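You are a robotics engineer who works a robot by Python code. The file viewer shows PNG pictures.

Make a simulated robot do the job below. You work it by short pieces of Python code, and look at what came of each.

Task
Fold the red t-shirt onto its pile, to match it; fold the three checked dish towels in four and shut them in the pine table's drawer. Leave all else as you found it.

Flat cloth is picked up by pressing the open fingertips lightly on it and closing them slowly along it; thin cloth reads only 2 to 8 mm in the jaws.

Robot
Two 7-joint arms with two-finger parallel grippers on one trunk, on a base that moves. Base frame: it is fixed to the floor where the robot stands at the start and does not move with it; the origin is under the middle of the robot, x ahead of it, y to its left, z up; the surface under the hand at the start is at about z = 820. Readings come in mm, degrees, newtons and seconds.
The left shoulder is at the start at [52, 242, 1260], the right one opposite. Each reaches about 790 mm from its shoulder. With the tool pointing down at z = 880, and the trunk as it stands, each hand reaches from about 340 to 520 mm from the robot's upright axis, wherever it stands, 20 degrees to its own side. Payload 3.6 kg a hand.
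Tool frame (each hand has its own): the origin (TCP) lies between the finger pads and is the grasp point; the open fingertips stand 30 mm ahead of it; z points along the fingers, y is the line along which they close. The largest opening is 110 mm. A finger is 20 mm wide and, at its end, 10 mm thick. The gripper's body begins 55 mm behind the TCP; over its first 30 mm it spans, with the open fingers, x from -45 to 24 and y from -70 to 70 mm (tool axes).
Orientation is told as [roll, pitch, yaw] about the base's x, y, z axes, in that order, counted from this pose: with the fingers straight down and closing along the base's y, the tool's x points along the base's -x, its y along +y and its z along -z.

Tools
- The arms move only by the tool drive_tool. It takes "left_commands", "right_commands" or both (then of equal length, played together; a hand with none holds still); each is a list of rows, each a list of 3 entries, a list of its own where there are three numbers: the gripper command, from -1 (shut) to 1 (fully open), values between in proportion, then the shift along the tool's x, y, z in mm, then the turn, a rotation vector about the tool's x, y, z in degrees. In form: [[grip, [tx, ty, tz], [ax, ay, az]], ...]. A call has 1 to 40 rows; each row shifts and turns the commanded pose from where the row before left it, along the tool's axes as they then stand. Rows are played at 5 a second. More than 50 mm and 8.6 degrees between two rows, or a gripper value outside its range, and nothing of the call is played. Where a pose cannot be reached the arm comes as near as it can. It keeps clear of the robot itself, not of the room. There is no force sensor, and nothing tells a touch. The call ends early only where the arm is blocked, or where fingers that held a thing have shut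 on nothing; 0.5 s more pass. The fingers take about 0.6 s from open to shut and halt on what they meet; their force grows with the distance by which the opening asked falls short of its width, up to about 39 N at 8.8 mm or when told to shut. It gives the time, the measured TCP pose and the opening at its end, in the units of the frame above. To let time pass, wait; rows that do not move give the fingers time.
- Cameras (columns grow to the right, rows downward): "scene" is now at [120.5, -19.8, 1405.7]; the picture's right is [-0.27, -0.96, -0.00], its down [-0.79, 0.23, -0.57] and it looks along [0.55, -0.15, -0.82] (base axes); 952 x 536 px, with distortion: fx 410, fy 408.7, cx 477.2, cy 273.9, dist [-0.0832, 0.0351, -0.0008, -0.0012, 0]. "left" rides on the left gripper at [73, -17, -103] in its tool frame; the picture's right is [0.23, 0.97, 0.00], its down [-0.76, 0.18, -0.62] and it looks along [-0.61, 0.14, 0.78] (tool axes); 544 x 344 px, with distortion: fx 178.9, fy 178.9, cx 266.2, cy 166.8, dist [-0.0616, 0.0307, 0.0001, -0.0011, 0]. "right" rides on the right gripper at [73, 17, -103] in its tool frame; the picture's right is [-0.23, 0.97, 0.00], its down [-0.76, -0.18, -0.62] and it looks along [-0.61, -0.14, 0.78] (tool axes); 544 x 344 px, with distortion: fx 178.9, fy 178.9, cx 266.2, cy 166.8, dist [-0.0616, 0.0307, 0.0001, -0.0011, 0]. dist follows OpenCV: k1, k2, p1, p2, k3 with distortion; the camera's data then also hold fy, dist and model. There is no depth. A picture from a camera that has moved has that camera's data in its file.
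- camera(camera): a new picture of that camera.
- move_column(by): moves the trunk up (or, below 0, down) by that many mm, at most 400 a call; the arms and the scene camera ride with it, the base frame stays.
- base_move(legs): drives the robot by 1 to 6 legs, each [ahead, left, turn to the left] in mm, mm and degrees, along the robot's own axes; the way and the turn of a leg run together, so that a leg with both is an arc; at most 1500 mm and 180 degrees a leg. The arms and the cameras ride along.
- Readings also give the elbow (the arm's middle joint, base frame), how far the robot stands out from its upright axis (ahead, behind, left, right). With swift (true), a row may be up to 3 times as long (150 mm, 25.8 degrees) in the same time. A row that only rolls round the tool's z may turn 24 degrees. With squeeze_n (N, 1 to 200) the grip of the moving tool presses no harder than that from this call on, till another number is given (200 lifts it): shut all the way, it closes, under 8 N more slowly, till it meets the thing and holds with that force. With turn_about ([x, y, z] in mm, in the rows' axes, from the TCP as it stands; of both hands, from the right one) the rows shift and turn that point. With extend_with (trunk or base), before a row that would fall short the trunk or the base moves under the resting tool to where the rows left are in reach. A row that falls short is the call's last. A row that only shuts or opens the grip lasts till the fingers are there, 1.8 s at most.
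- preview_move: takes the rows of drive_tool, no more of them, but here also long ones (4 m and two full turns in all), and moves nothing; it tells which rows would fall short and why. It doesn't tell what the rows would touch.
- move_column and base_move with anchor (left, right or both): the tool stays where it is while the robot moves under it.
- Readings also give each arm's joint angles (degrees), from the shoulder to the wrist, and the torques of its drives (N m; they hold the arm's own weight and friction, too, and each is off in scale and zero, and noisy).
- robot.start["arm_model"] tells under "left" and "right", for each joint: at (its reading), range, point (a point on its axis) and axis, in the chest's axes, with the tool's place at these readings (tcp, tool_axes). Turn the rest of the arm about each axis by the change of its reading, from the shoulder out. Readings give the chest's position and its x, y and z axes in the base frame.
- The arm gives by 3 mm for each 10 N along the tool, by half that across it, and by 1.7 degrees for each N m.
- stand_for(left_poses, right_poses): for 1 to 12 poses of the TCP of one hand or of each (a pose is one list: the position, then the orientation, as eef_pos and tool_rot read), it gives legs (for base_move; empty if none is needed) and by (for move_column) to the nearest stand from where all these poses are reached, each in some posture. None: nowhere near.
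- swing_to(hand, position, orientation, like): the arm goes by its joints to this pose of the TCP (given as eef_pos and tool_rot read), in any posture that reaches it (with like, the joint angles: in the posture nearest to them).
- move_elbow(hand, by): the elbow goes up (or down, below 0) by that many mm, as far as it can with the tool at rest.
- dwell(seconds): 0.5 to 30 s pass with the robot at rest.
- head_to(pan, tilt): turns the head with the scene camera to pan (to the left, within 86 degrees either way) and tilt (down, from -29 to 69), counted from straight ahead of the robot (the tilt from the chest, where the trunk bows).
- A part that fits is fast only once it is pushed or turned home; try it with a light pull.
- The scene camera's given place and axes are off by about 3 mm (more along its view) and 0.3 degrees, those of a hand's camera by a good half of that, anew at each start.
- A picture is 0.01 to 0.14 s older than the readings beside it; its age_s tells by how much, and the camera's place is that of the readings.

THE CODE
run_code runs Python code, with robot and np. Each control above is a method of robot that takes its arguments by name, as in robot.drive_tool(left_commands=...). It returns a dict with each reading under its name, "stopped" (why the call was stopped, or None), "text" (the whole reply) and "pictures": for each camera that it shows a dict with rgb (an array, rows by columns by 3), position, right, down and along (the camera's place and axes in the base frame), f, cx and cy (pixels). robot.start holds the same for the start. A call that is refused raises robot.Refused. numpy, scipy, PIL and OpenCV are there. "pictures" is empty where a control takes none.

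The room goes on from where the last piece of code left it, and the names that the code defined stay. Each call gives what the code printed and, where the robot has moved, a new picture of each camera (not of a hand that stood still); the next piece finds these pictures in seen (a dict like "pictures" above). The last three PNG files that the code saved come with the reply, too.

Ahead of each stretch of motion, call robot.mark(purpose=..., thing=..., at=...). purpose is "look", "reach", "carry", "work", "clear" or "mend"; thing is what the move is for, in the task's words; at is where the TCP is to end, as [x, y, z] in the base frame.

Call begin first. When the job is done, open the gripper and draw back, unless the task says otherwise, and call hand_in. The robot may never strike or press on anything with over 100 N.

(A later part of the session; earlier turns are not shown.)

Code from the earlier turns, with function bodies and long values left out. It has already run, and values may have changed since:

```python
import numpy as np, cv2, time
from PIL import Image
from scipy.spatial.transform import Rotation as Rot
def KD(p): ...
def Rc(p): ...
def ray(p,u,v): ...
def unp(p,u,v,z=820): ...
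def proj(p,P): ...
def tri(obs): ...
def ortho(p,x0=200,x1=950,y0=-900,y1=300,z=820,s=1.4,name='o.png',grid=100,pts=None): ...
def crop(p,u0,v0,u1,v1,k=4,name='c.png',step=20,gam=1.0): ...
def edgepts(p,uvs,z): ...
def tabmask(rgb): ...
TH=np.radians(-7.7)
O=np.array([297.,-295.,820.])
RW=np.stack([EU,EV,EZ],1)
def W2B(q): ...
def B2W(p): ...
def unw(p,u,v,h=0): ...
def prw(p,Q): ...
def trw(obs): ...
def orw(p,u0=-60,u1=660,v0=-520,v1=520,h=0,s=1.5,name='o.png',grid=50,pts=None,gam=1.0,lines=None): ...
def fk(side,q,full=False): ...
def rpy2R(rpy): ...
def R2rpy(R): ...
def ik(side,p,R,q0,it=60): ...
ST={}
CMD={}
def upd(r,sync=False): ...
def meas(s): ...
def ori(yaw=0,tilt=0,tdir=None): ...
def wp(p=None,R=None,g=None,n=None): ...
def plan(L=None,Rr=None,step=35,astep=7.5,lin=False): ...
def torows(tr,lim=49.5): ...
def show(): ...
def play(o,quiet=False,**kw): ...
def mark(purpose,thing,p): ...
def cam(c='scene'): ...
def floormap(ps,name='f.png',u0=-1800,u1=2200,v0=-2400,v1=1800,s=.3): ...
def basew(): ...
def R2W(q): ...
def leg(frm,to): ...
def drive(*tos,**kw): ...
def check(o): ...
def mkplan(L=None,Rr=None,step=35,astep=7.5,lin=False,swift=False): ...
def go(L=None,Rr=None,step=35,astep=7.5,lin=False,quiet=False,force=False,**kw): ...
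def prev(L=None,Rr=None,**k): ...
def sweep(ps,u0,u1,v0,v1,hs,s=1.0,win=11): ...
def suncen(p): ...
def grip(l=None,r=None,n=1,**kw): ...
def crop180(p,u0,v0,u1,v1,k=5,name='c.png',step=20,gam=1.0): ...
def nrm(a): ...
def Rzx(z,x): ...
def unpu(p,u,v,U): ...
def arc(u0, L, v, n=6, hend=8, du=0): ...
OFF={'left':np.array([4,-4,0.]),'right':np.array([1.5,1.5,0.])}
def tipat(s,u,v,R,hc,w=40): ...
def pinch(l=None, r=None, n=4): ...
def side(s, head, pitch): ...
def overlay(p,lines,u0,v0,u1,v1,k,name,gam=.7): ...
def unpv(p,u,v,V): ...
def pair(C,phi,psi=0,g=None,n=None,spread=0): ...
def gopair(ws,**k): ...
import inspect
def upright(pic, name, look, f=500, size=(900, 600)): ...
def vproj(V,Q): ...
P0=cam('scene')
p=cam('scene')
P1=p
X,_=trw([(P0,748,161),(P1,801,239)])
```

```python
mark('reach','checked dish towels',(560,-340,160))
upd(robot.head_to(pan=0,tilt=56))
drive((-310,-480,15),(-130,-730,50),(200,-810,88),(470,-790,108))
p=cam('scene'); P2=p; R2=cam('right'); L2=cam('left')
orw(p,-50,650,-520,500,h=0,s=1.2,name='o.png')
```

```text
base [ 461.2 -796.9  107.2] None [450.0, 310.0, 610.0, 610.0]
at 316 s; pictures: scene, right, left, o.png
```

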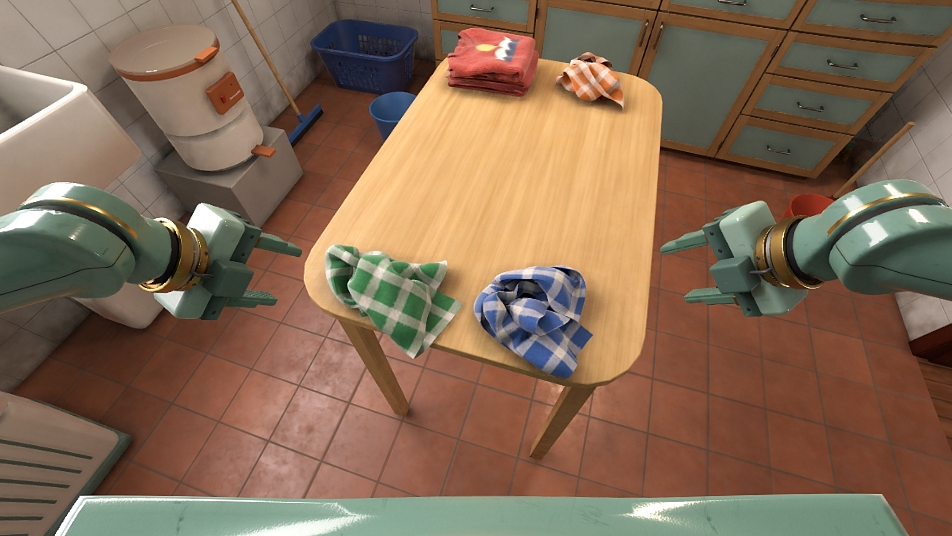

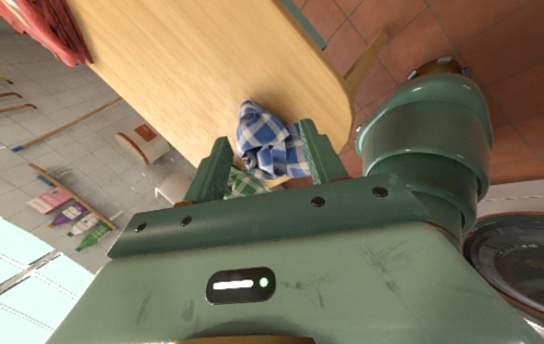

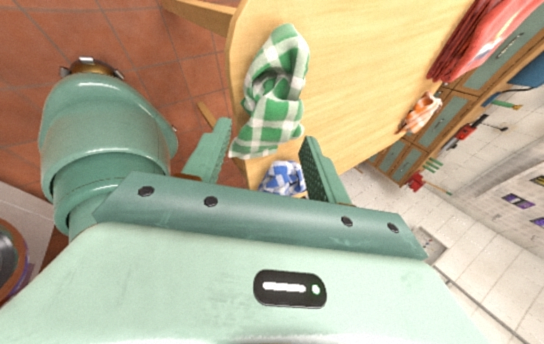

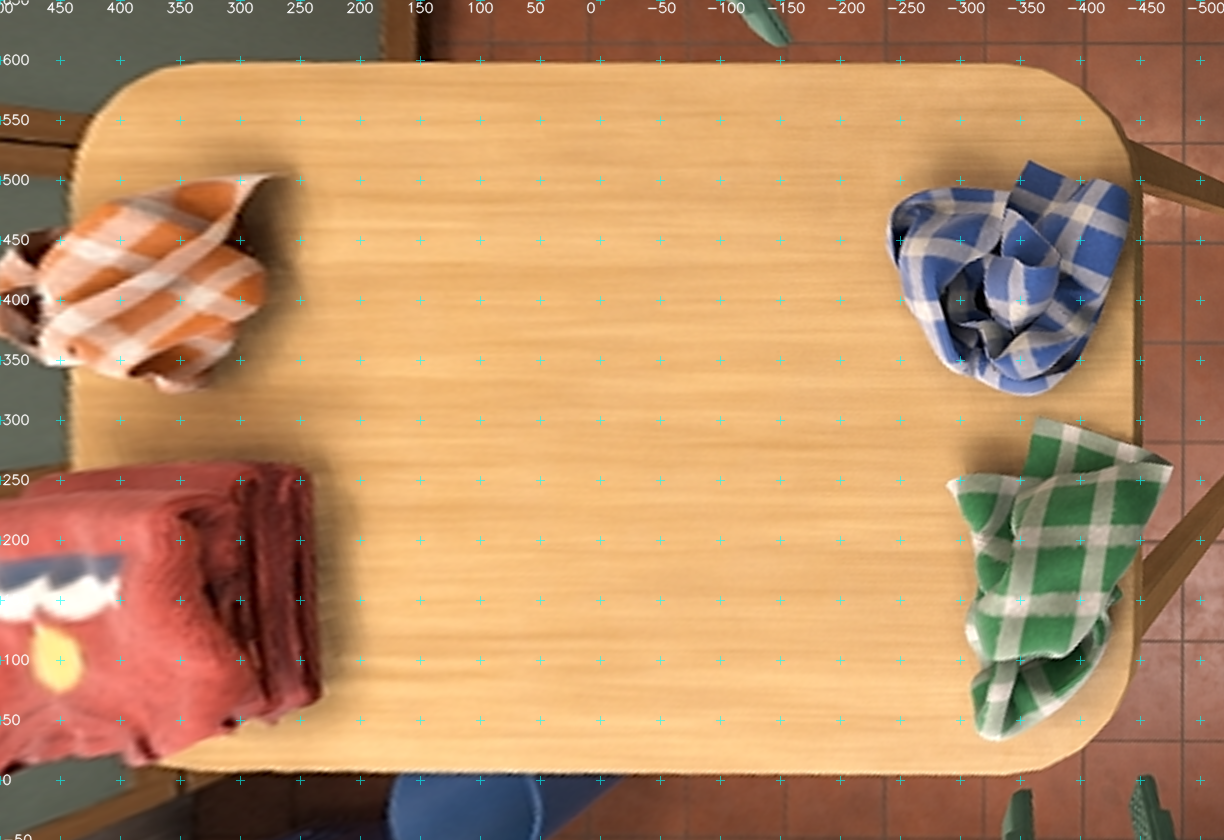

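```python
crop(P2,310,230,470,370,7,'g.png'); crop(P2,460,250,610,390,7,'b.png')
a,_=upright(L2,None,(190,-380,20),f=900,size=(1000,560)); b_,_=upright(R2,None,(430,-340,20),f=900,size=(1000,560))
Image.fromarray(np.vstack([a,b_])).save('h.png')
```

```text
at 316 s; pictures: g.png, b.png, h.png
```

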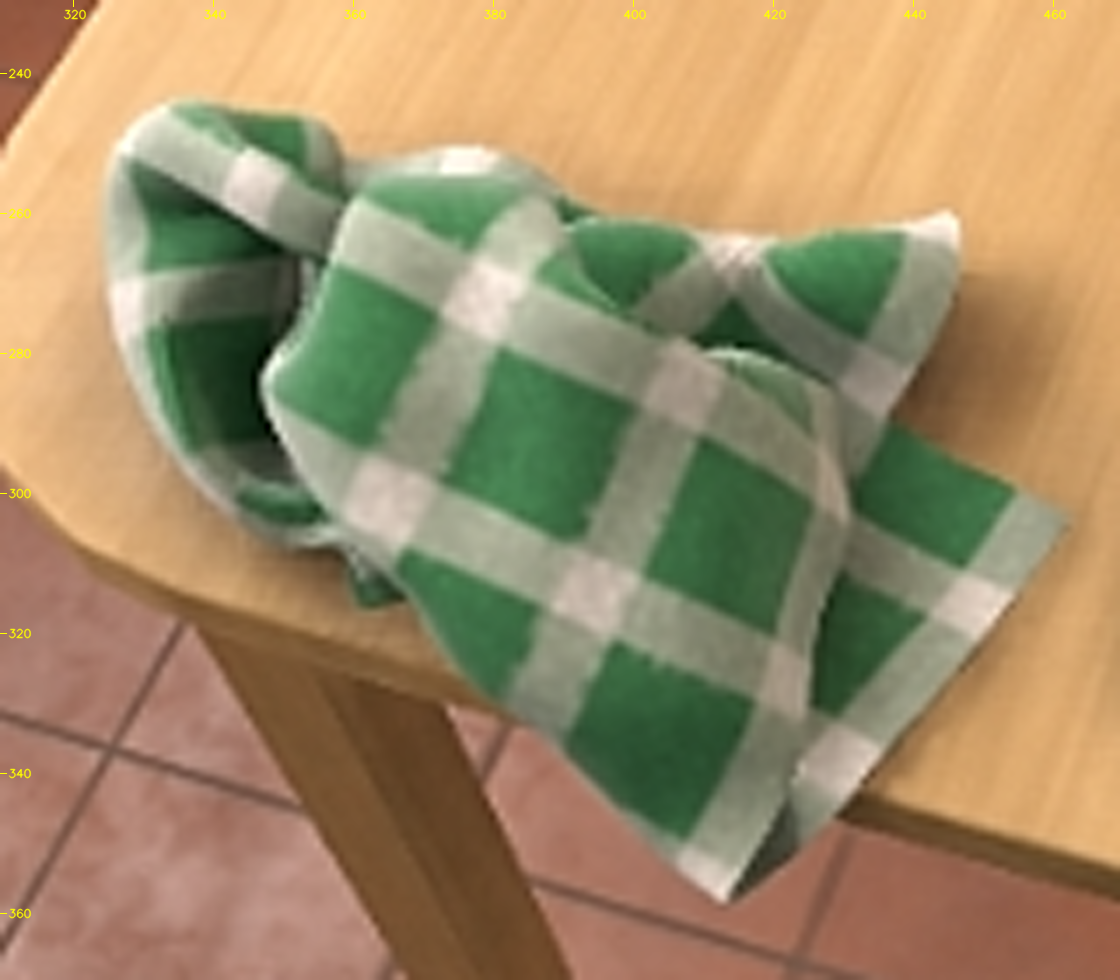

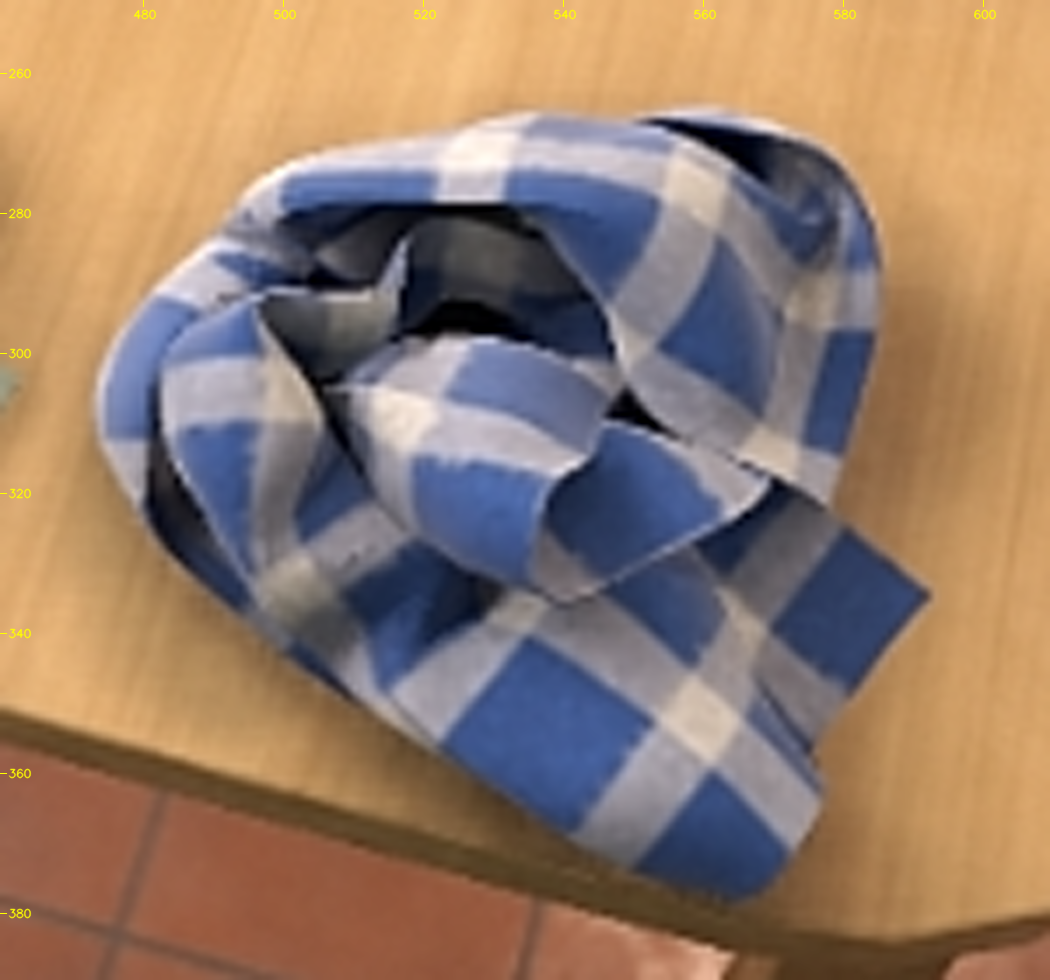

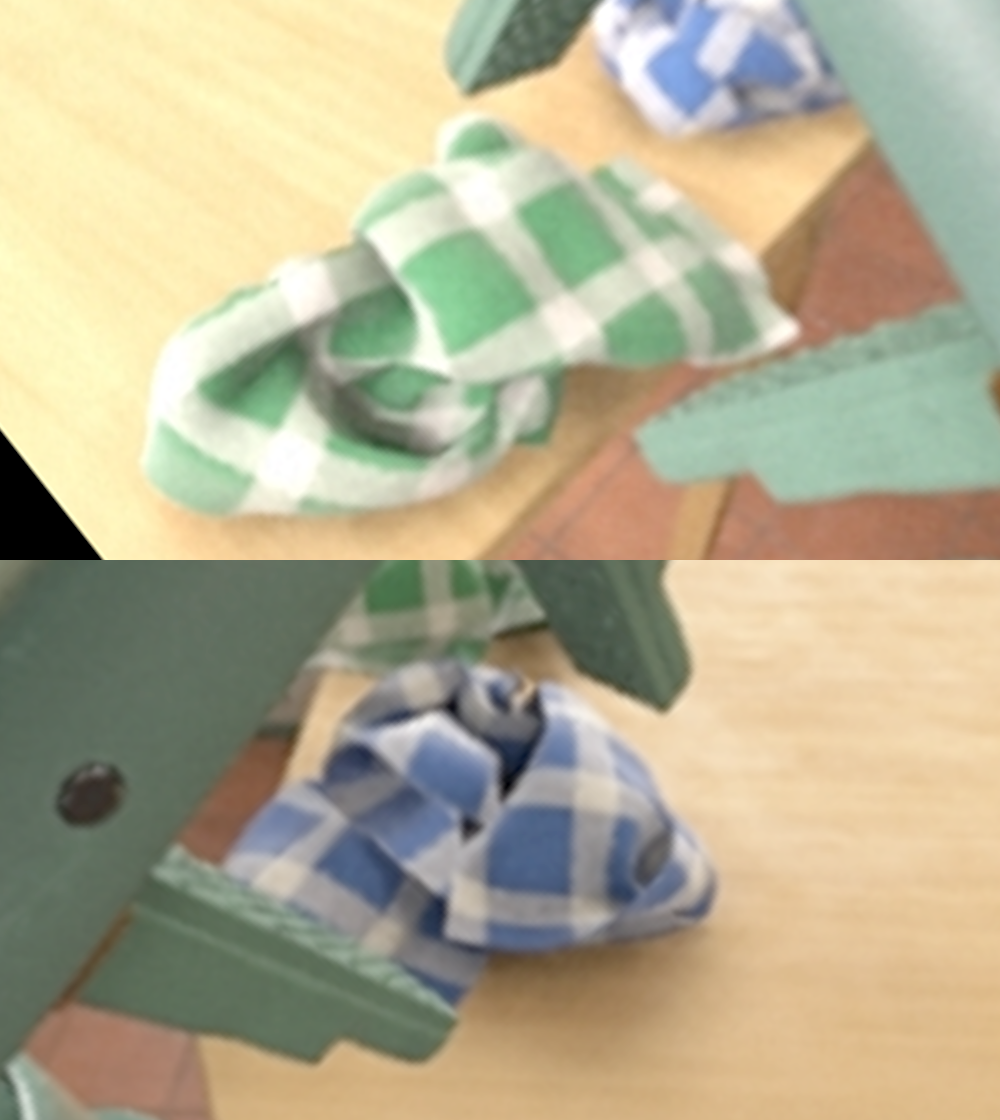

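```python
mark('reach','blue checked dish towel',(480,-480,160))
drive((765,-645,140),(900,-400,172),(900,-225,180))
O_old,RW_old,TH_old=O.copy(),RW.copy(),TH
O=W2B([597,0,0]); TH=TH+np.pi; RW=Rot.from_euler('z',TH).as_matrix()
def basew():
    x,y,h=ST['robot x, y, heading']; b=B2W([x,y,820]); return b[0],b[1],(h-np.degrees(TH)+180)%360-180
upd({},True); print(basew()); show()
p=cam('scene'); P3=p
orw(p,-80,650,-500,500,h=0,s=1.2,name='o.png')
crop(p,300,200,480,350,6,'b.png')
```

```text
base [ 899.8 -229.3  179.7] None [440.0, 310.0, 600.0, 610.0]
(np.float64(-302.83693024295604), np.float64(229.30185121567052), np.float64(-0.29999999999998295))
left tip [106.8 467.4 160.7] err [0. 0. 0.] ang 0.0 w 60.0 q [ 48  76 -60 134  76 -66 -46] elb [-168.  763.  375.]
right tip [100.9 -32.3 158.8] err [0. 0. 0.] ang 0.0 w 59.7 q [ 66  78 -80 134  75 -60 -46] elb [-179. -316.  399.]
at 322 s; pictures: scene, right, left, o.png, b.png
```

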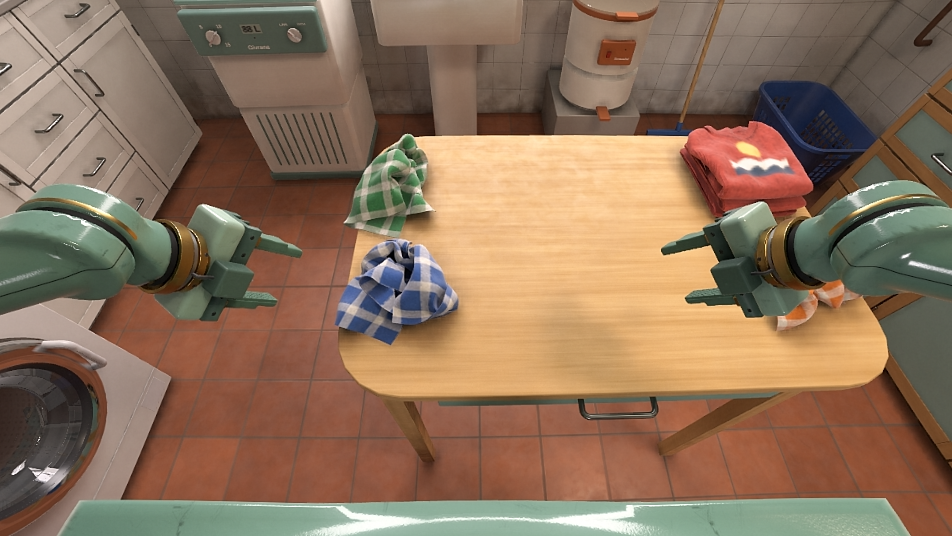

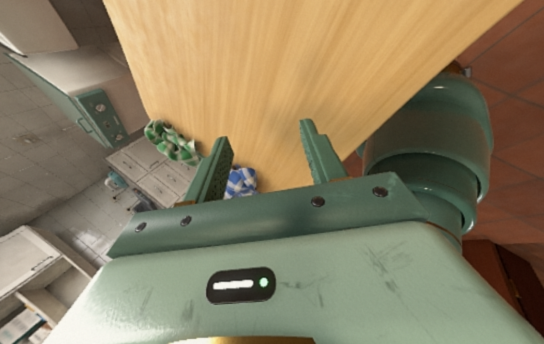

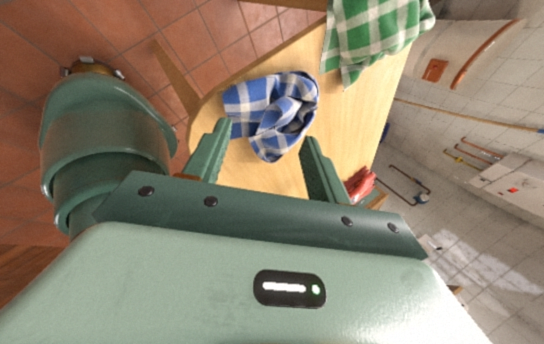

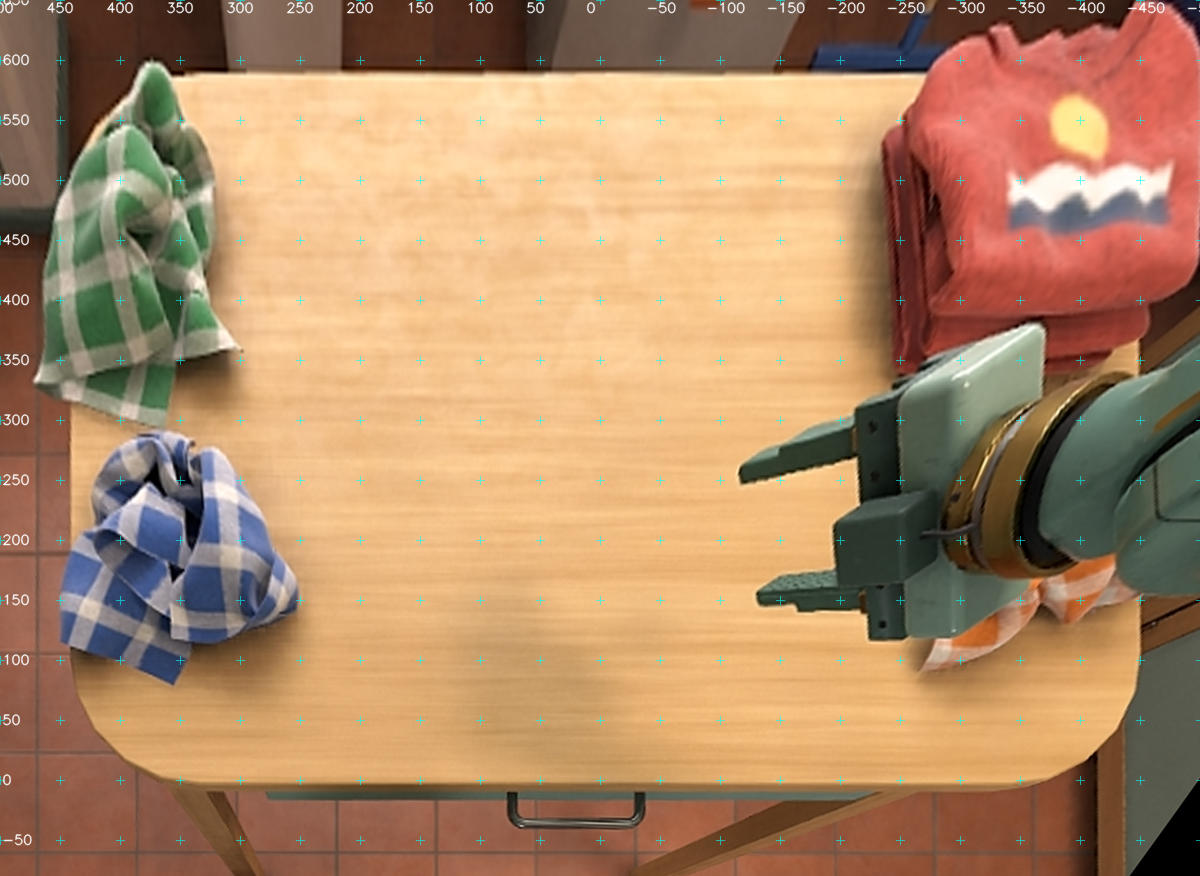

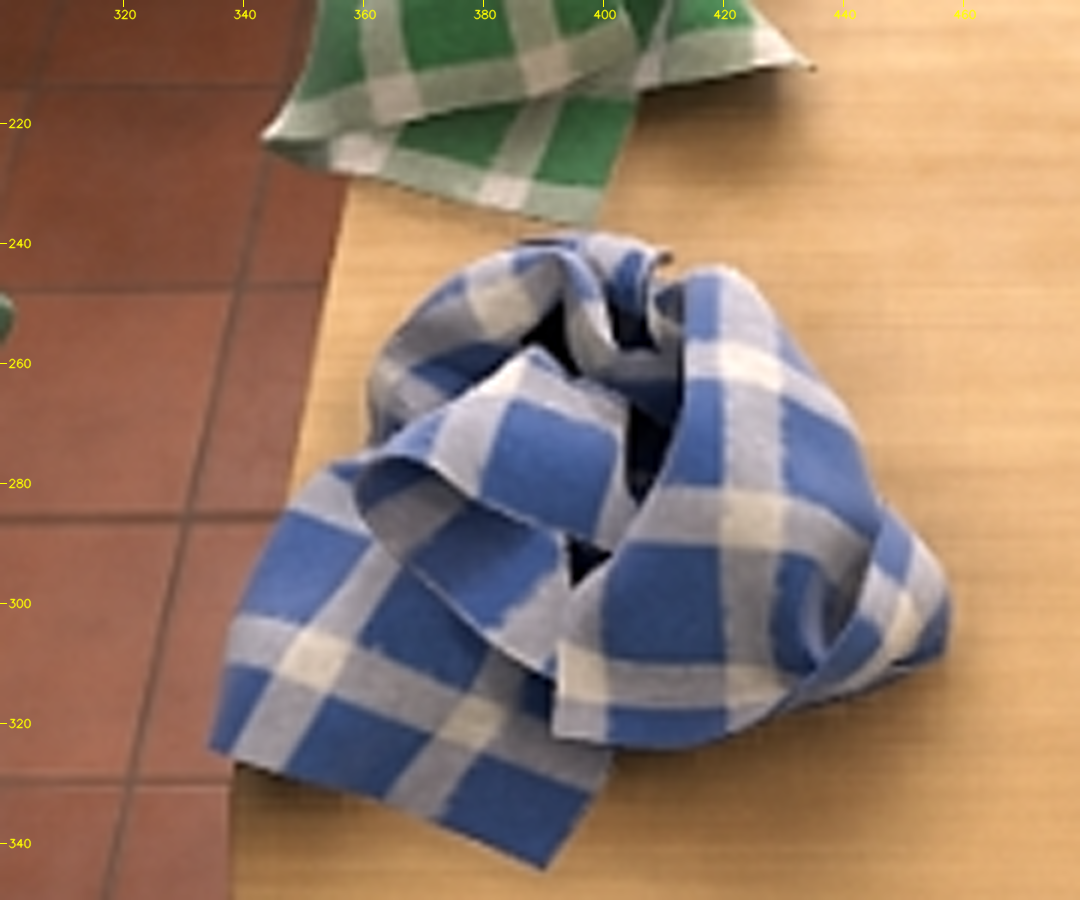

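```python
L3=cam('left')
print('A',trw([(P2,592,334.5),(P3,390.3,344)]))
print('B',trw([(P2,578.5,321.5),(P3,391.5,322.3)]))
print('C',trw([(P2,569,318),(P3,392,312)]),trw([(P2,540,335.5),(P3,360,283)]))
print('fold',trw([(P2,566,378),(P3,334.5,324)]))
crop(L3,200,50,340,180,7,'l.png')
print(OFF)
```

```text
A (array([ 81.1, 356.1,  -2.9]), array([0.2, 0.2]))
B (array([107.9, 352.6,  19.6]), array([0.3, 0.3]))
C (array([123.8, 352.9,  23.4]), array([0., 0.])) (array([162.5, 404.8,  45.4]), array([1.9, 1.9]))
fold (array([109.4, 444.8,  11.6]), array([0.2, 0.2]))
{'left': array([ 4., -4.,  0.]), 'right': array([1.5, 1.5, 0. ])}
at 322 s; pictures: l.png
```

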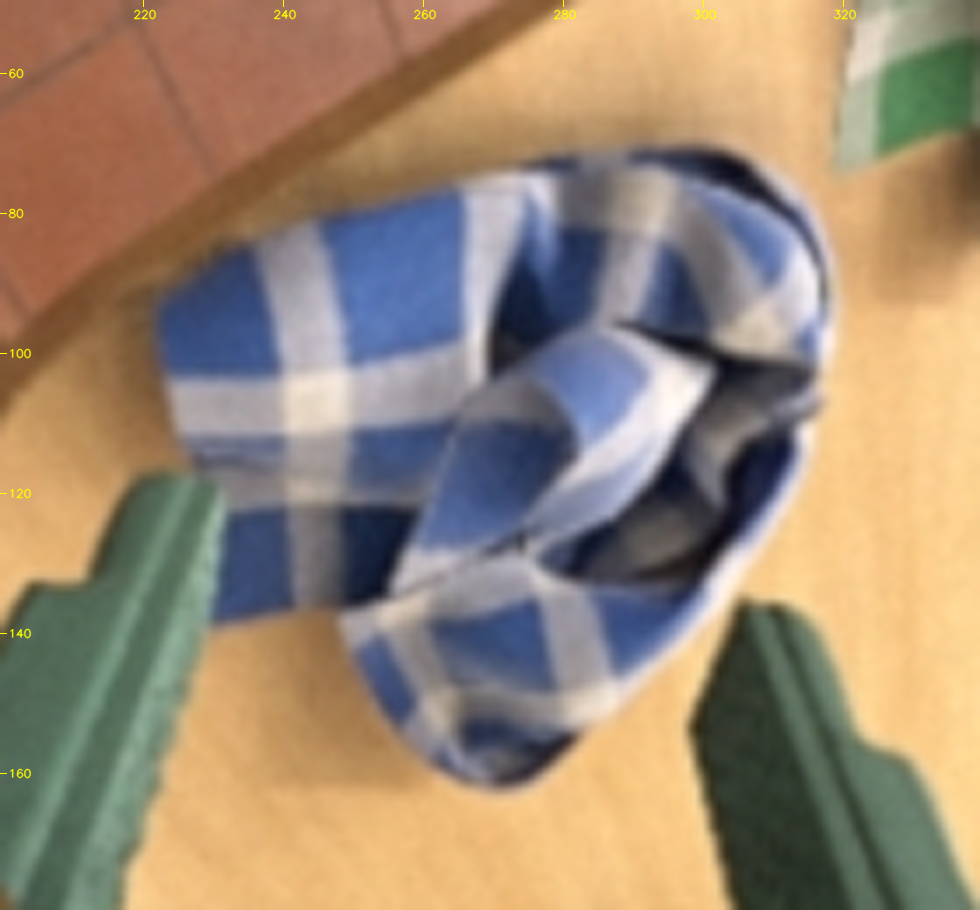

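```python
def dirv(a): return np.array([np.cos(np.radians(a)),np.sin(np.radians(a)),0.])
def fingers(s,h=0,w=None,p=None,R=None):
    # outline of both fingertips, dropped to height h
    if p is None: p,R=meas(s)
    w=ST[s+'_width'] if w is None else w; out=[]
    for sg in(1,-1):
        c=[p+R[:,0]*a+R[:,1]*sg*b for a,b in((-10,w/2),(10,w/2),(10,w/2+10),(-10,w/2+10))]
        out+=[(c[i],c[(i+1)%4]) for i in range(4)]
    return out
A=unw(P3,390.3,344,1); RL=ori(-40,0); c=A+12*dirv(50)
tL=tipat('left',c[0],c[1],RL,2,36); print(A,tL)
mark('reach','blue checked dish towel',tL)
go([wp(tL+[0,25,105],ori(-70,8),g=42),wp(tL+[0,0,38],RL,g=36)],None,step=40)
L=cam('left'); p=cam('scene')
orw(L,20,200,270,460,h=1,s=5,name='l.png',grid=20,lines=fingers('left'))
```

```text
[ 79.5 355.1   1. ] [ 91.2 360.3   2. ]
left tip [ 91.2 361.6  39.4] err [-0.   1.3 -0.6] ang 0.2 w 35.0 q [  59   36  -80  107   93 -106   64] elb [-28. 624. 286.]
right tip [101.2 -30.5 159.1] err [0.3 1.8 0.4] ang 0.1 w 59.7 q [ 66  78 -80 134  75 -60 -46] elb [-179. -316.  399.]
at 326 s; pictures: scene, left, l.png
```

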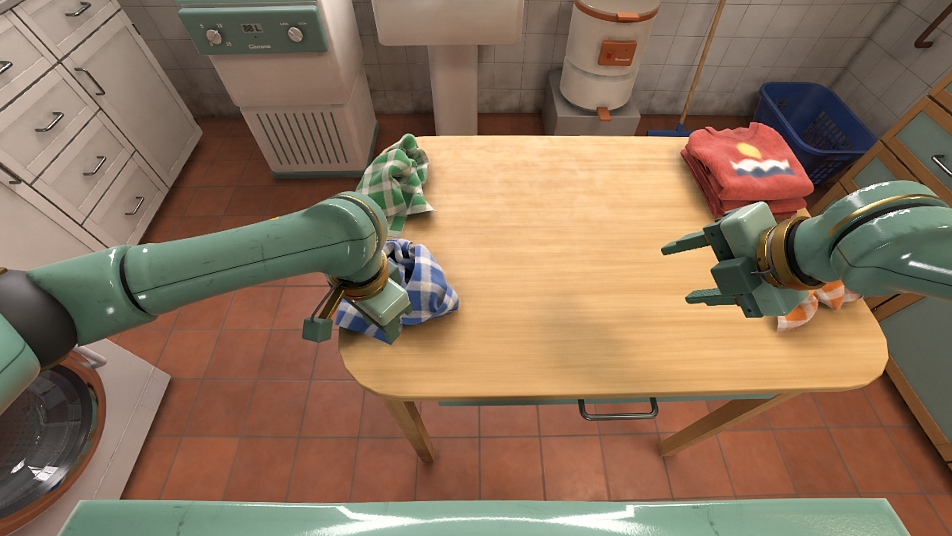

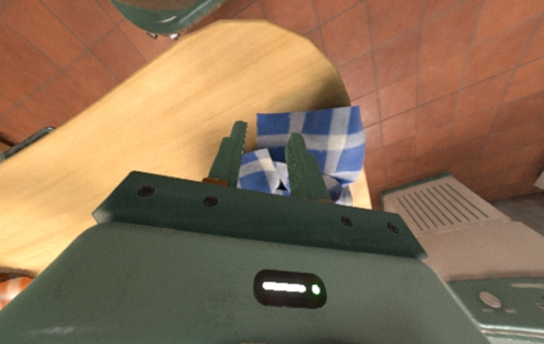

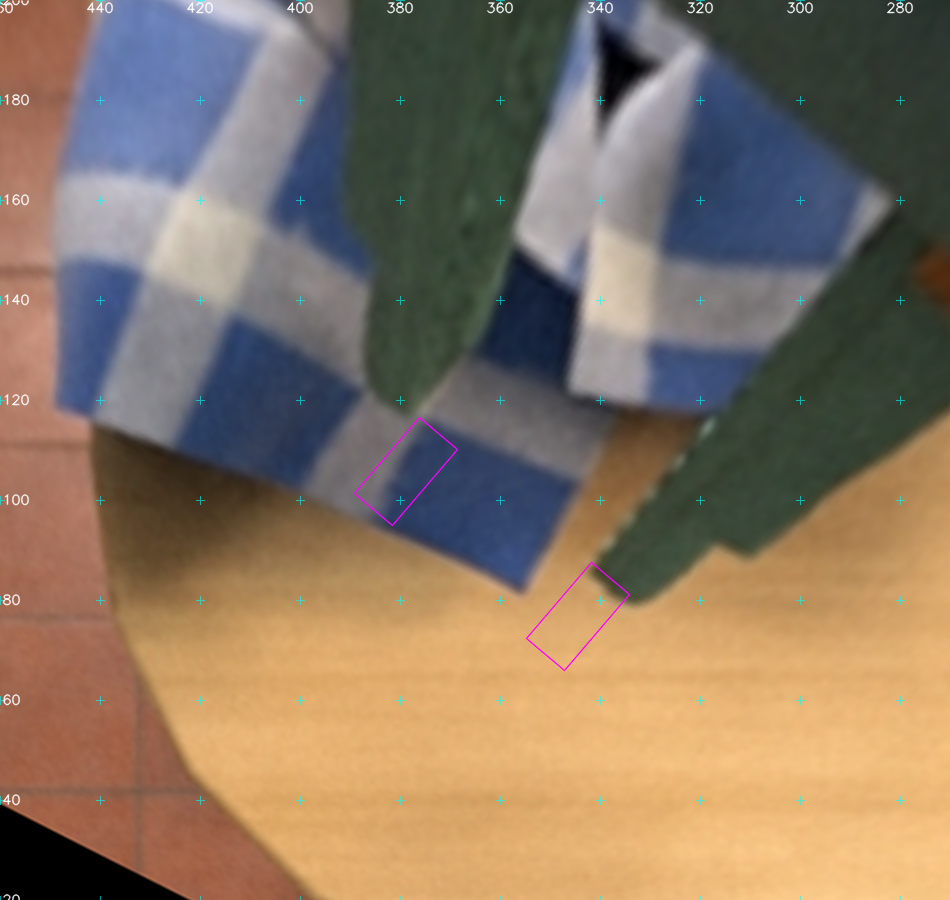

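```python
tL=tL+[1,0,0]
mark('reach','blue checked dish towel',tL)
go([wp(tL)],None,step=20)
pinch(l=7,n=5)
mark('carry','blue checked dish towel',tL+[0,0,60])
go([wp(CMD['left']['p']+[-8,-4,55])],None,step=30)
L=cam('left'); p=cam('scene'); crop180(L,190,60,350,200,6,'l.png')
```

```text
left tip [ 92.2 361.5   2.5] err [-0.   1.2  0.5] ang 0.1 w 34.9 q [  55   34  -80  102   87 -102   59] elb [-36. 617. 268.]
right tip [100.8 -30.6 159.3] err [-0.   1.7  0.6] ang 0.1 w 59.7 q [ 66  78 -80 134  75 -60 -46] elb [-179. -316.  399.]
widths 1.8 59.7
left tip [ 89.1 362.9  56.9] err [ 0.3  1.2 -0.1] ang 0.1 w 1.8 q [  62   37  -80  110   96 -108   66] elb [-25. 629. 296.]
right tip [101.3 -30.4 159.1] err [0.4 1.9 0.4] ang 0.1 w 59.7 q [ 66  78 -80 134  75 -60 -46] elb [-179. -316.  399.]
at 329 s; pictures: scene, left, l.png
```

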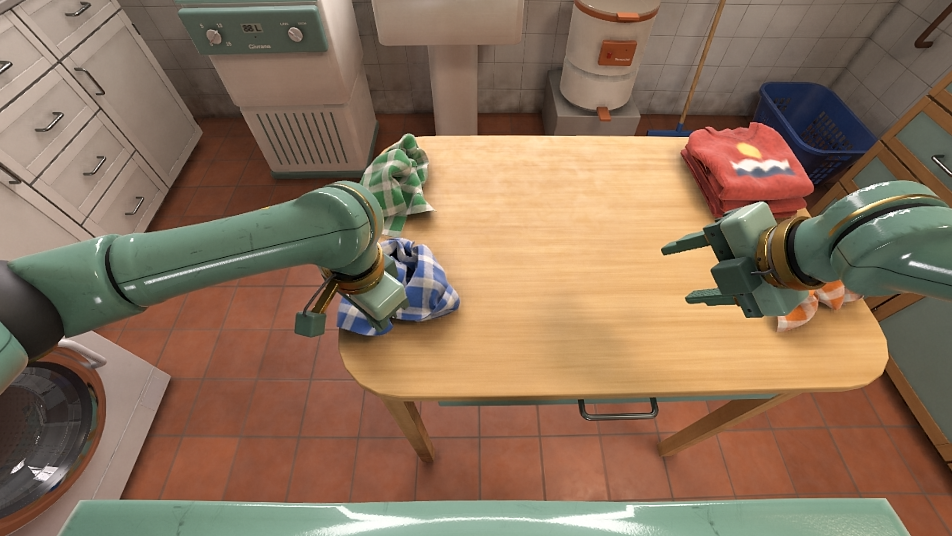

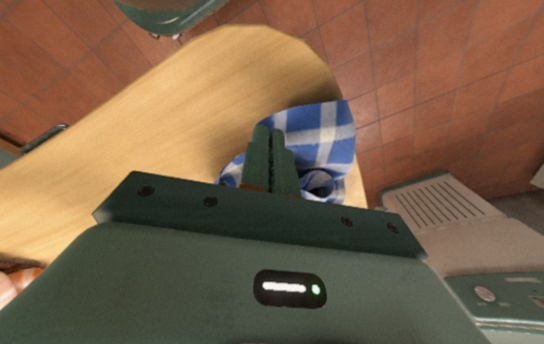

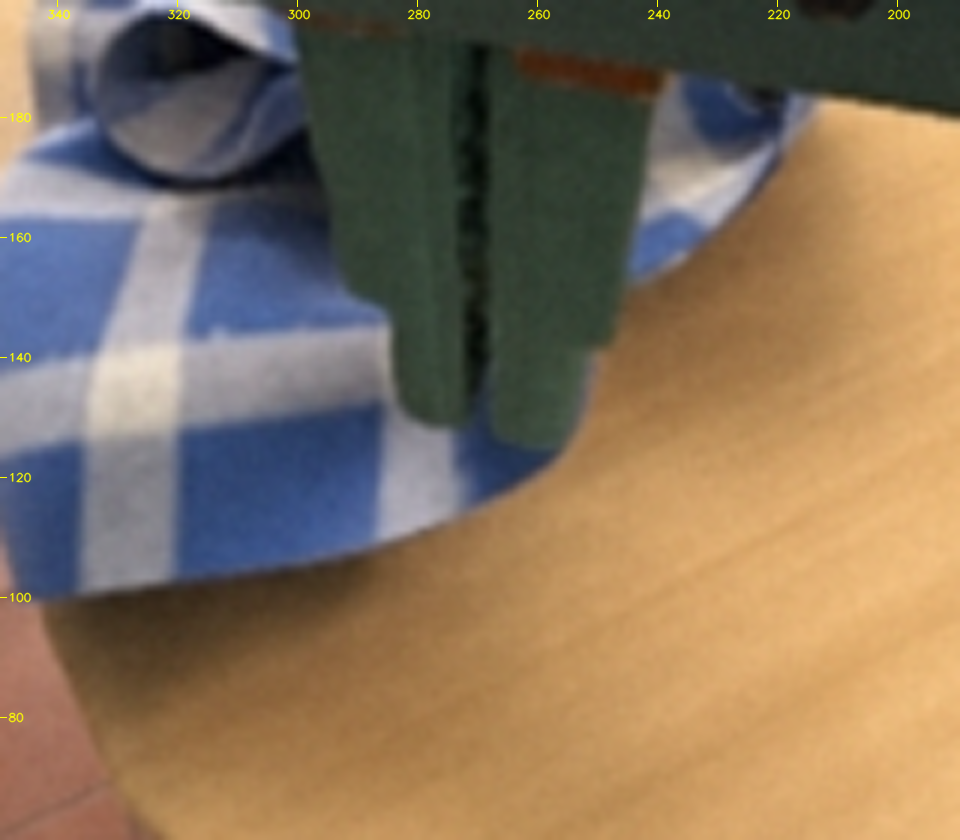

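```python
mark('carry','blue checked dish towel',(190,260,520))
Lw=[wp((110,335,220),ori(-50,22)),wp((160,290,400),ori(-60,48)),wp((190,260,520),ori(-65,65))]
Rw=[wp((115,-25,160),ori(110,38,85)),wp((135,-10,165),ori(90,55,78)),wp((150,10,170),ori(70,72))]
go(Lw,Rw,step=40)
robot.dwell(seconds=1)
p=cam('scene'); Rr=cam('right'); L=cam('left')
crop(p,340,0,600,300,3,'c.png'); upright(Rr,'r.png',(190,260,220),f=600,size=(800,900));
```

```text
left tip [190.8 262.7 519.6] err [ 0.8  2.7 -0.4] ang 0.2 w 1.8 q [ 82  33 -37 108 112 -85  30] elb [ 19. 621. 401.]
right tip [149.9  10.7 170.4] err [-0.1  0.7  0.4] ang 0.2 w 59.7 q [ 40  68 -60 101 162 -45 -84] elb [-170. -297.  335.]
at 334 s; pictures: scene, right, left, c.png, r.png
```

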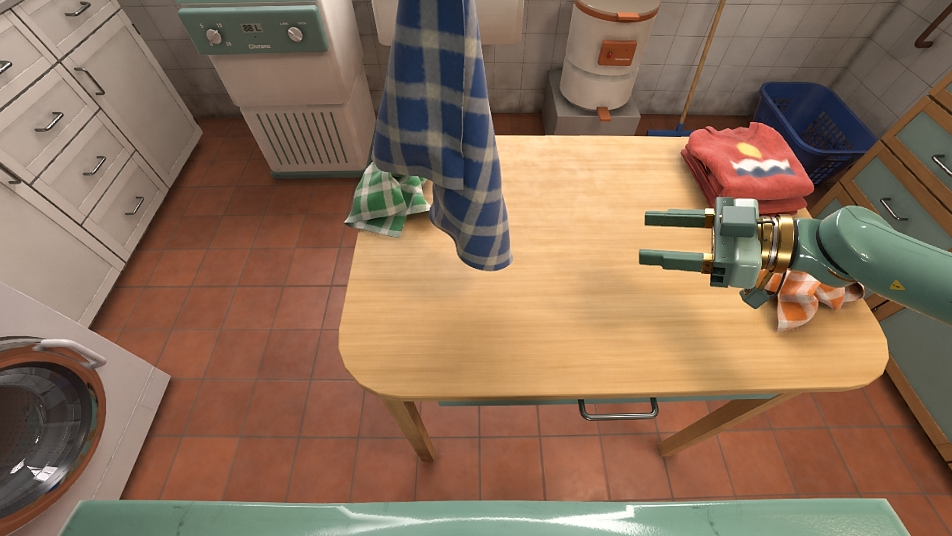

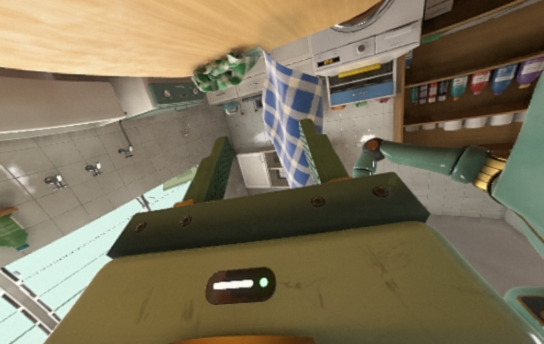

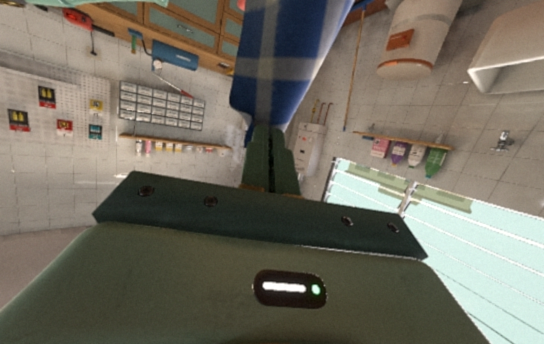

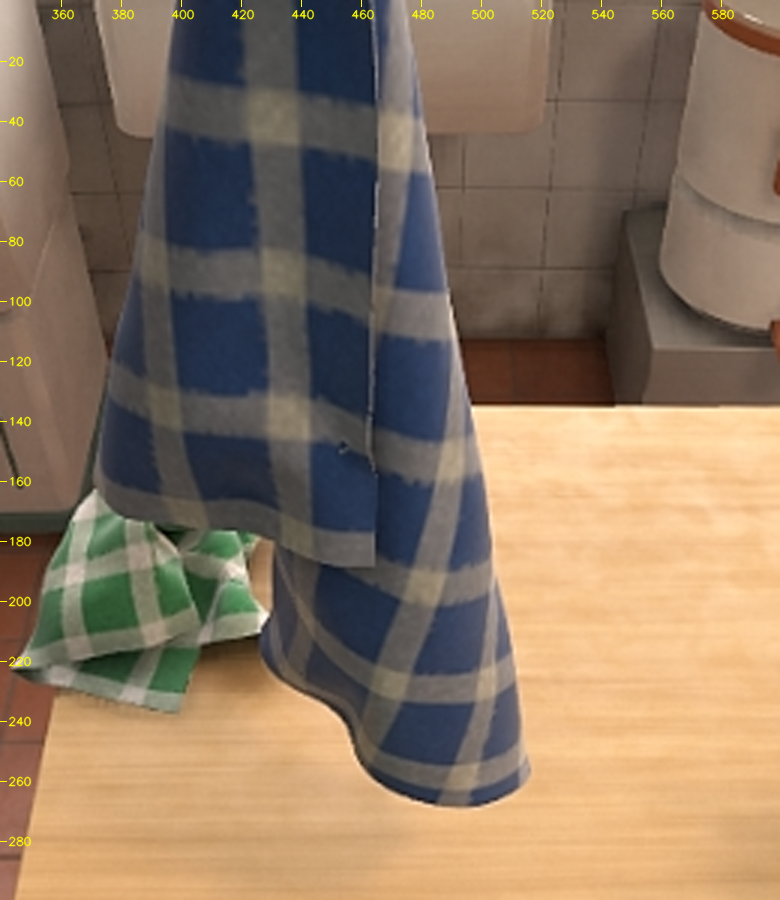

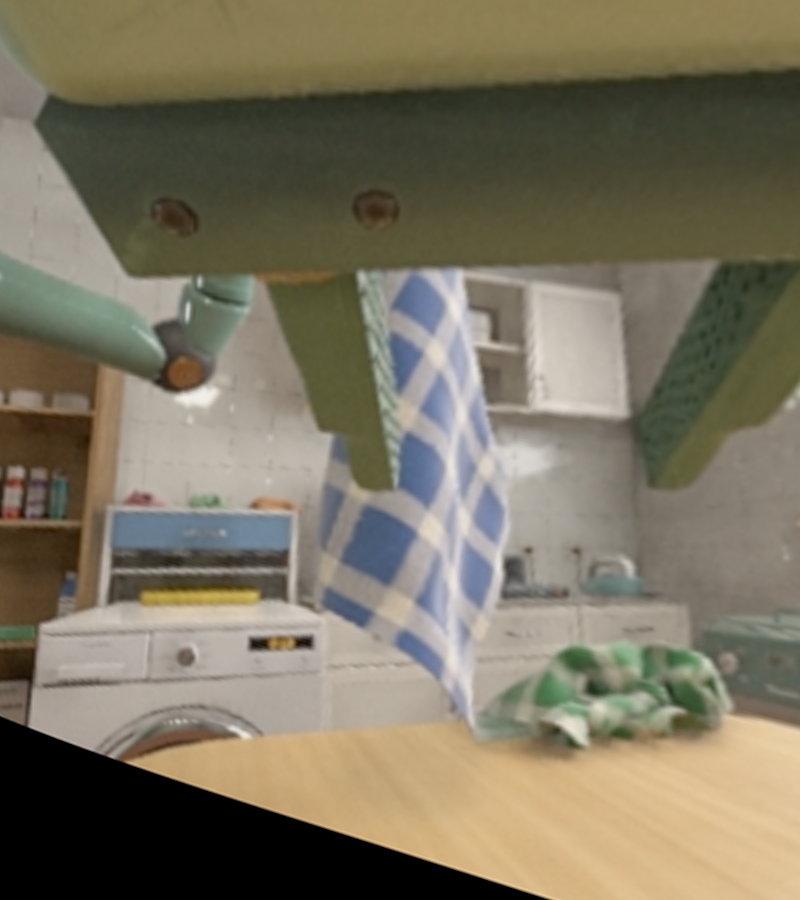

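```python
def ray(pic,px,py):
    c=B2W(np.array(pic['position'],float)); q=unw(pic,px,py,c[2]-100); d=nrm(q-c)
    uv=prw(pic,(c+200*d)[None])[0]
    if abs(uv[0]-px)+abs(uv[1]-py)>3: d=-d
    return c,d
def vray(V,px,py):
    c,x,y,z,f,W,H=V; return c,nrm(z+(px-W/2)/f*x+(py-H/2)/f*y)
def meet(*rs):
    A=sum(np.eye(3)-np.outer(d,d) for c,d in rs); b=sum((np.eye(3)-np.outer(d,d))@c for c,d in rs)
    X=np.linalg.solve(A,b); return np.round(X,1),np.round([np.linalg.norm(np.cross(X-c,d)) for c,d in rs],1)
def epi(pic,look,rays,name='r.png',f=900,size=(800,900),ds=np.arange(350,800,25)):
    im,V=upright(pic,None,look,f=f,size=size); im=im.copy()
    for k,(c,d) in enumerate(rays):
        col=[(255,0,255),(255,255,0),(0,255,255),(255,80,0),(0,255,0)][k%5]
        pts=vproj(V,c+ds[:,None]*d)
        for q in pts: cv2.circle(im,(int(q[0]),int(q[1])),2,col,-1)
    for x in range(0,size[0],100): cv2.putText(im,str(x),(x,12),0,.4,(255,255,0),1); cv2.line(im,(x,0),(x,5),(255,255,0))
    for y in range(100,size[1],100): cv2.putText(im,str(y),(6,y+4),0,.4,(255,255,0),1); cv2.line(im,(0,y),(5,y),(255,255,0))
    Image.fromarray(im).save(name); return V
rs=[ray(p,464,188),ray(p,515.5,256),ray(p,428,215),ray(p,495,268),ray(p,372,160)]
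V=epi(Rr,(190,260,150),rs,f=1200,size=(900,1000),ds=np.arange(350,800,10))
crop(p,410,160,530,280,8,'c.png',gam=.7)
```

```text
Traceback (most recent call last):
  File "code5", line 8, in unw
    def unw(p,u,v,h=0): return B2W(unp(p,u,v,O[2]+h))
                                   ~~~^^^^^^^^^^^^^^
  File "code2", line 11, in unp
    d=ray(p,u,v); o=np.array(p['position'],float); return o+d*(z-o[2])/d[2]
  File "code104", line 2, in ray
    c=B2W(np.array(pic['position'],float)); q=unw(pic,px,py,c[2]-100); d=nrm(q-c)
                                              ~~~^^^^^^^^^^^^^^^^^^^^
  File "code5", line 8, in unw
    def unw(p,u,v,h=0): return B2W(unp(p,u,v,O[2]+h))
                                   ~~~^^^^^^^^^^^^^^
RecursionError: maximum recursion depth exceeded
at 334 s; pictures: none, as the robot has not moved
```

```python
def ray(p,u,v):
    K,D=KD(p)
    n=cv2.undistortPointsIter(np.array([[[u,v]]],float),K,D,None,None,(3,50,1e-9))[0,0]
    d=Rc(p).T@np.array([n[0],n[1],1.]); return d/np.linalg.norm(d)
def wray(pic,px,py): return B2W(np.array(pic['position'],float)),RW.T@ray(pic,px,py)
def vray(V,px,py):
    c,x,y,z,f,W,H=V; return c,nrm(z+(px-W/2)/f*x+(py-H/2)/f*y)
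def meet(*rs):
    A=sum(np.eye(3)-np.outer(d,d) for c,d in rs); b=sum((np.eye(3)-np.outer(d,d))@c for c,d in rs)
    X=np.linalg.solve(A,b); return np.round(X,1),np.round([np.linalg.norm(np.cross(X-c,d)) for c,d in rs],1)
def epi(pic,look,rays,name='r.png',f=900,size=(800,900),ds=np.arange(350,800,25)):
    im,V=upright(pic,None,look,f=f,size=size); im=im.copy()
    for k,(c,d) in enumerate(rays):
        col=[(255,0,255),(255,255,0),(0,255,255),(255,80,0),(0,255,0)][k%5]
        pts=vproj(V,c+ds[:,None]*d)
        for q in pts: cv2.circle(im,(int(q[0]),int(q[1])),2,col,-1)
    for x in range(0,size[0],100): cv2.putText(im,str(x),(x,12),0,.4,(255,255,0),1); cv2.line(im,(x,0),(x,5),(255,255,0))
    for y in range(100,size[1],100): cv2.putText(im,str(y),(6,y+4),0,.4,(255,255,0),1); cv2.line(im,(0,y),(5,y),(255,255,0))
    Image.fromarray(im).save(name); return V
rs=[wray(p,464,188),wray(p,515.5,256),wray(p,428,215),wray(p,495,268),wray(p,372,160)]
V=epi(Rr,(190,260,150),rs,f=1200,size=(900,1000),ds=np.arange(350,800,10))
crop(p,410,160,530,280,8,'c.png',gam=.7)
```

```text
at 334 s; pictures: r.png, c.png
```

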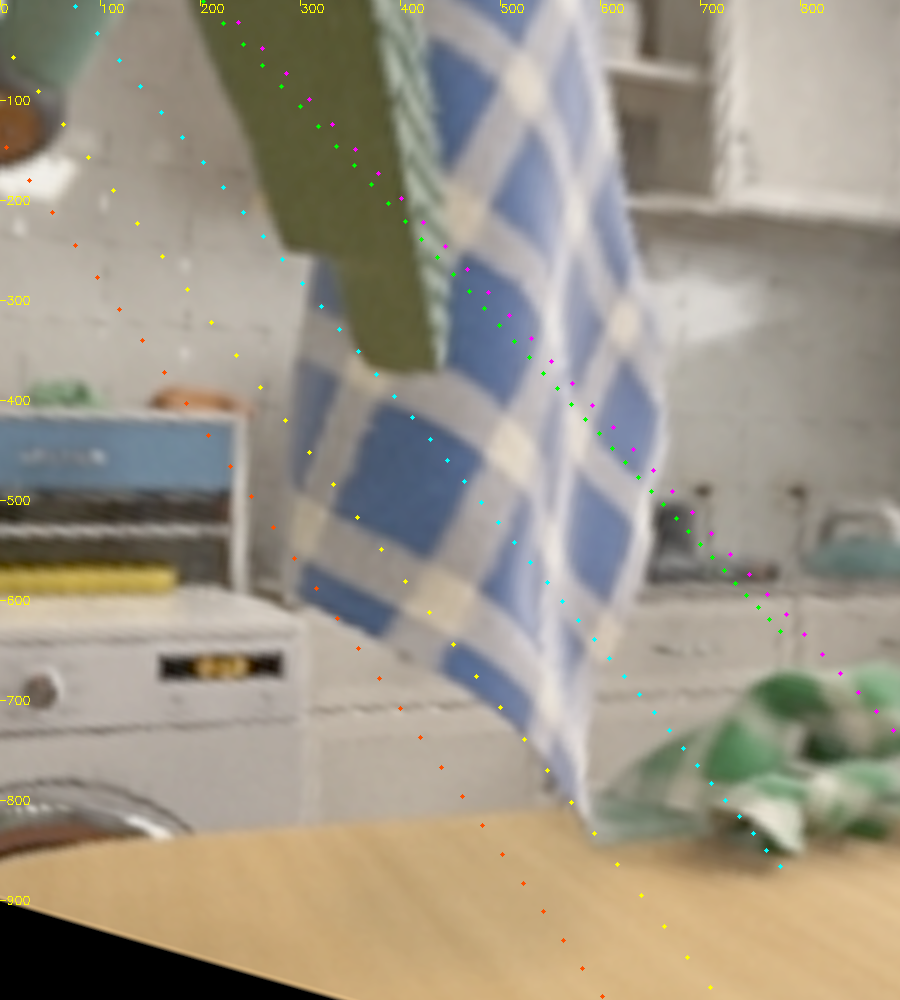

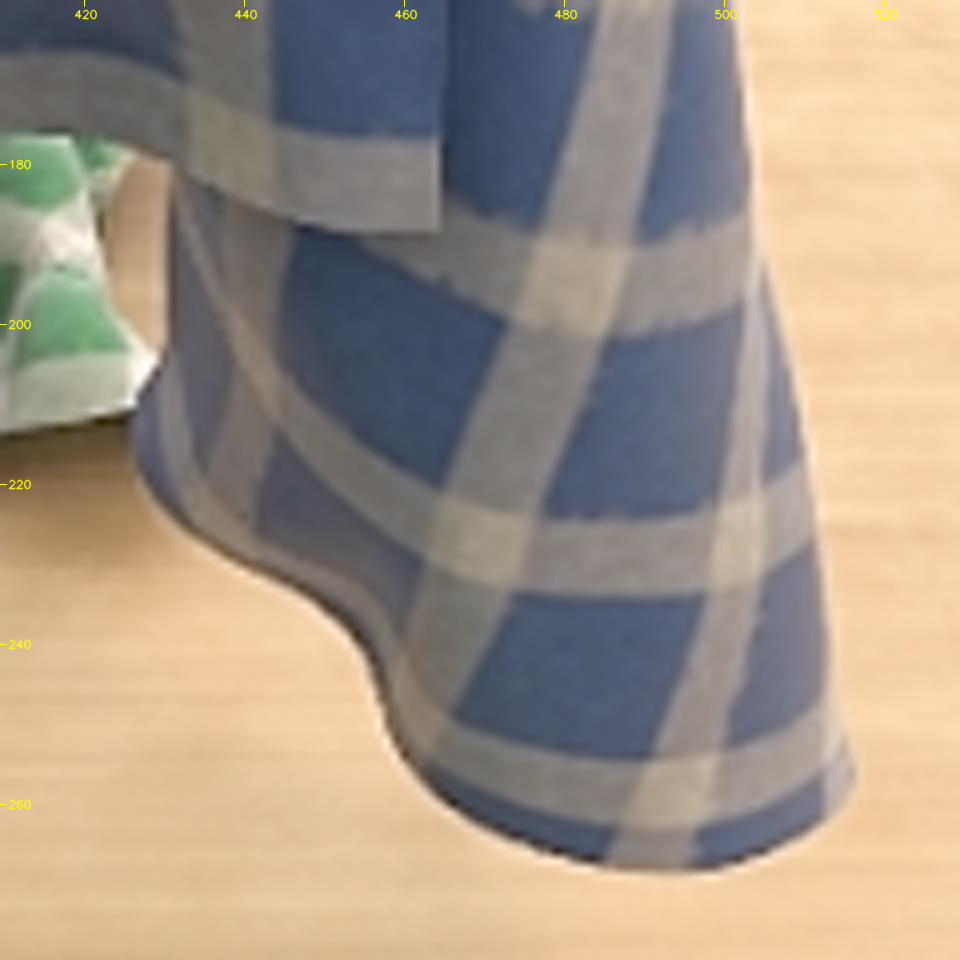

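```python
c,d=rs[0]
for u in (110,130,150,170): X=c+d*(u-c[0])/d[0]; print(X,np.linalg.norm(X-CMD['left']['p']))
print('B',meet(rs[1],vray(V,585,820)),meet(rs[3],vray(V,295,565)))
mark('reach','blue checked dish towel',(130,150,222))
go(None,[wp((130,150,222),ori(78,85),g=40)],step=40)
p=cam('scene'); Rr=cam('right')
crop(p,400,100,600,290,5,'c.png',gam=.7)
V=epi(Rr,(140,240,215),[wray(p,464,188)],f=900,size=(900,800),ds=np.arange(350,800,10))
```

```text
[110.  234.6 298.8] 236.56376424331665
[130.  235.2 279.5] 249.14078014692475
[150.  235.8 260.1] 264.0652362743165
[170.  236.5 240.7] 280.9633011304935
B (array([197.5, 160.5,  67.1]), array([0., 0.])) (array([129.7, 197.6, 131.3]), array([0.5, 0.5]))
left tip [191.  262.8 519.4] err [ 1.   2.8 -0.6] ang 0.2 w 1.8 q [ 82  33 -37 109 111 -85  30] elb [ 19. 621. 401.]
right tip [130.1 151.2 223.4] err [0.1 1.2 1.4] ang 0.3 w 39.7 q [ 33  50 -47 109 145 -41 -71] elb [-143. -242.  258.]
at 336 s; pictures: scene, right, c.png, r.png
```

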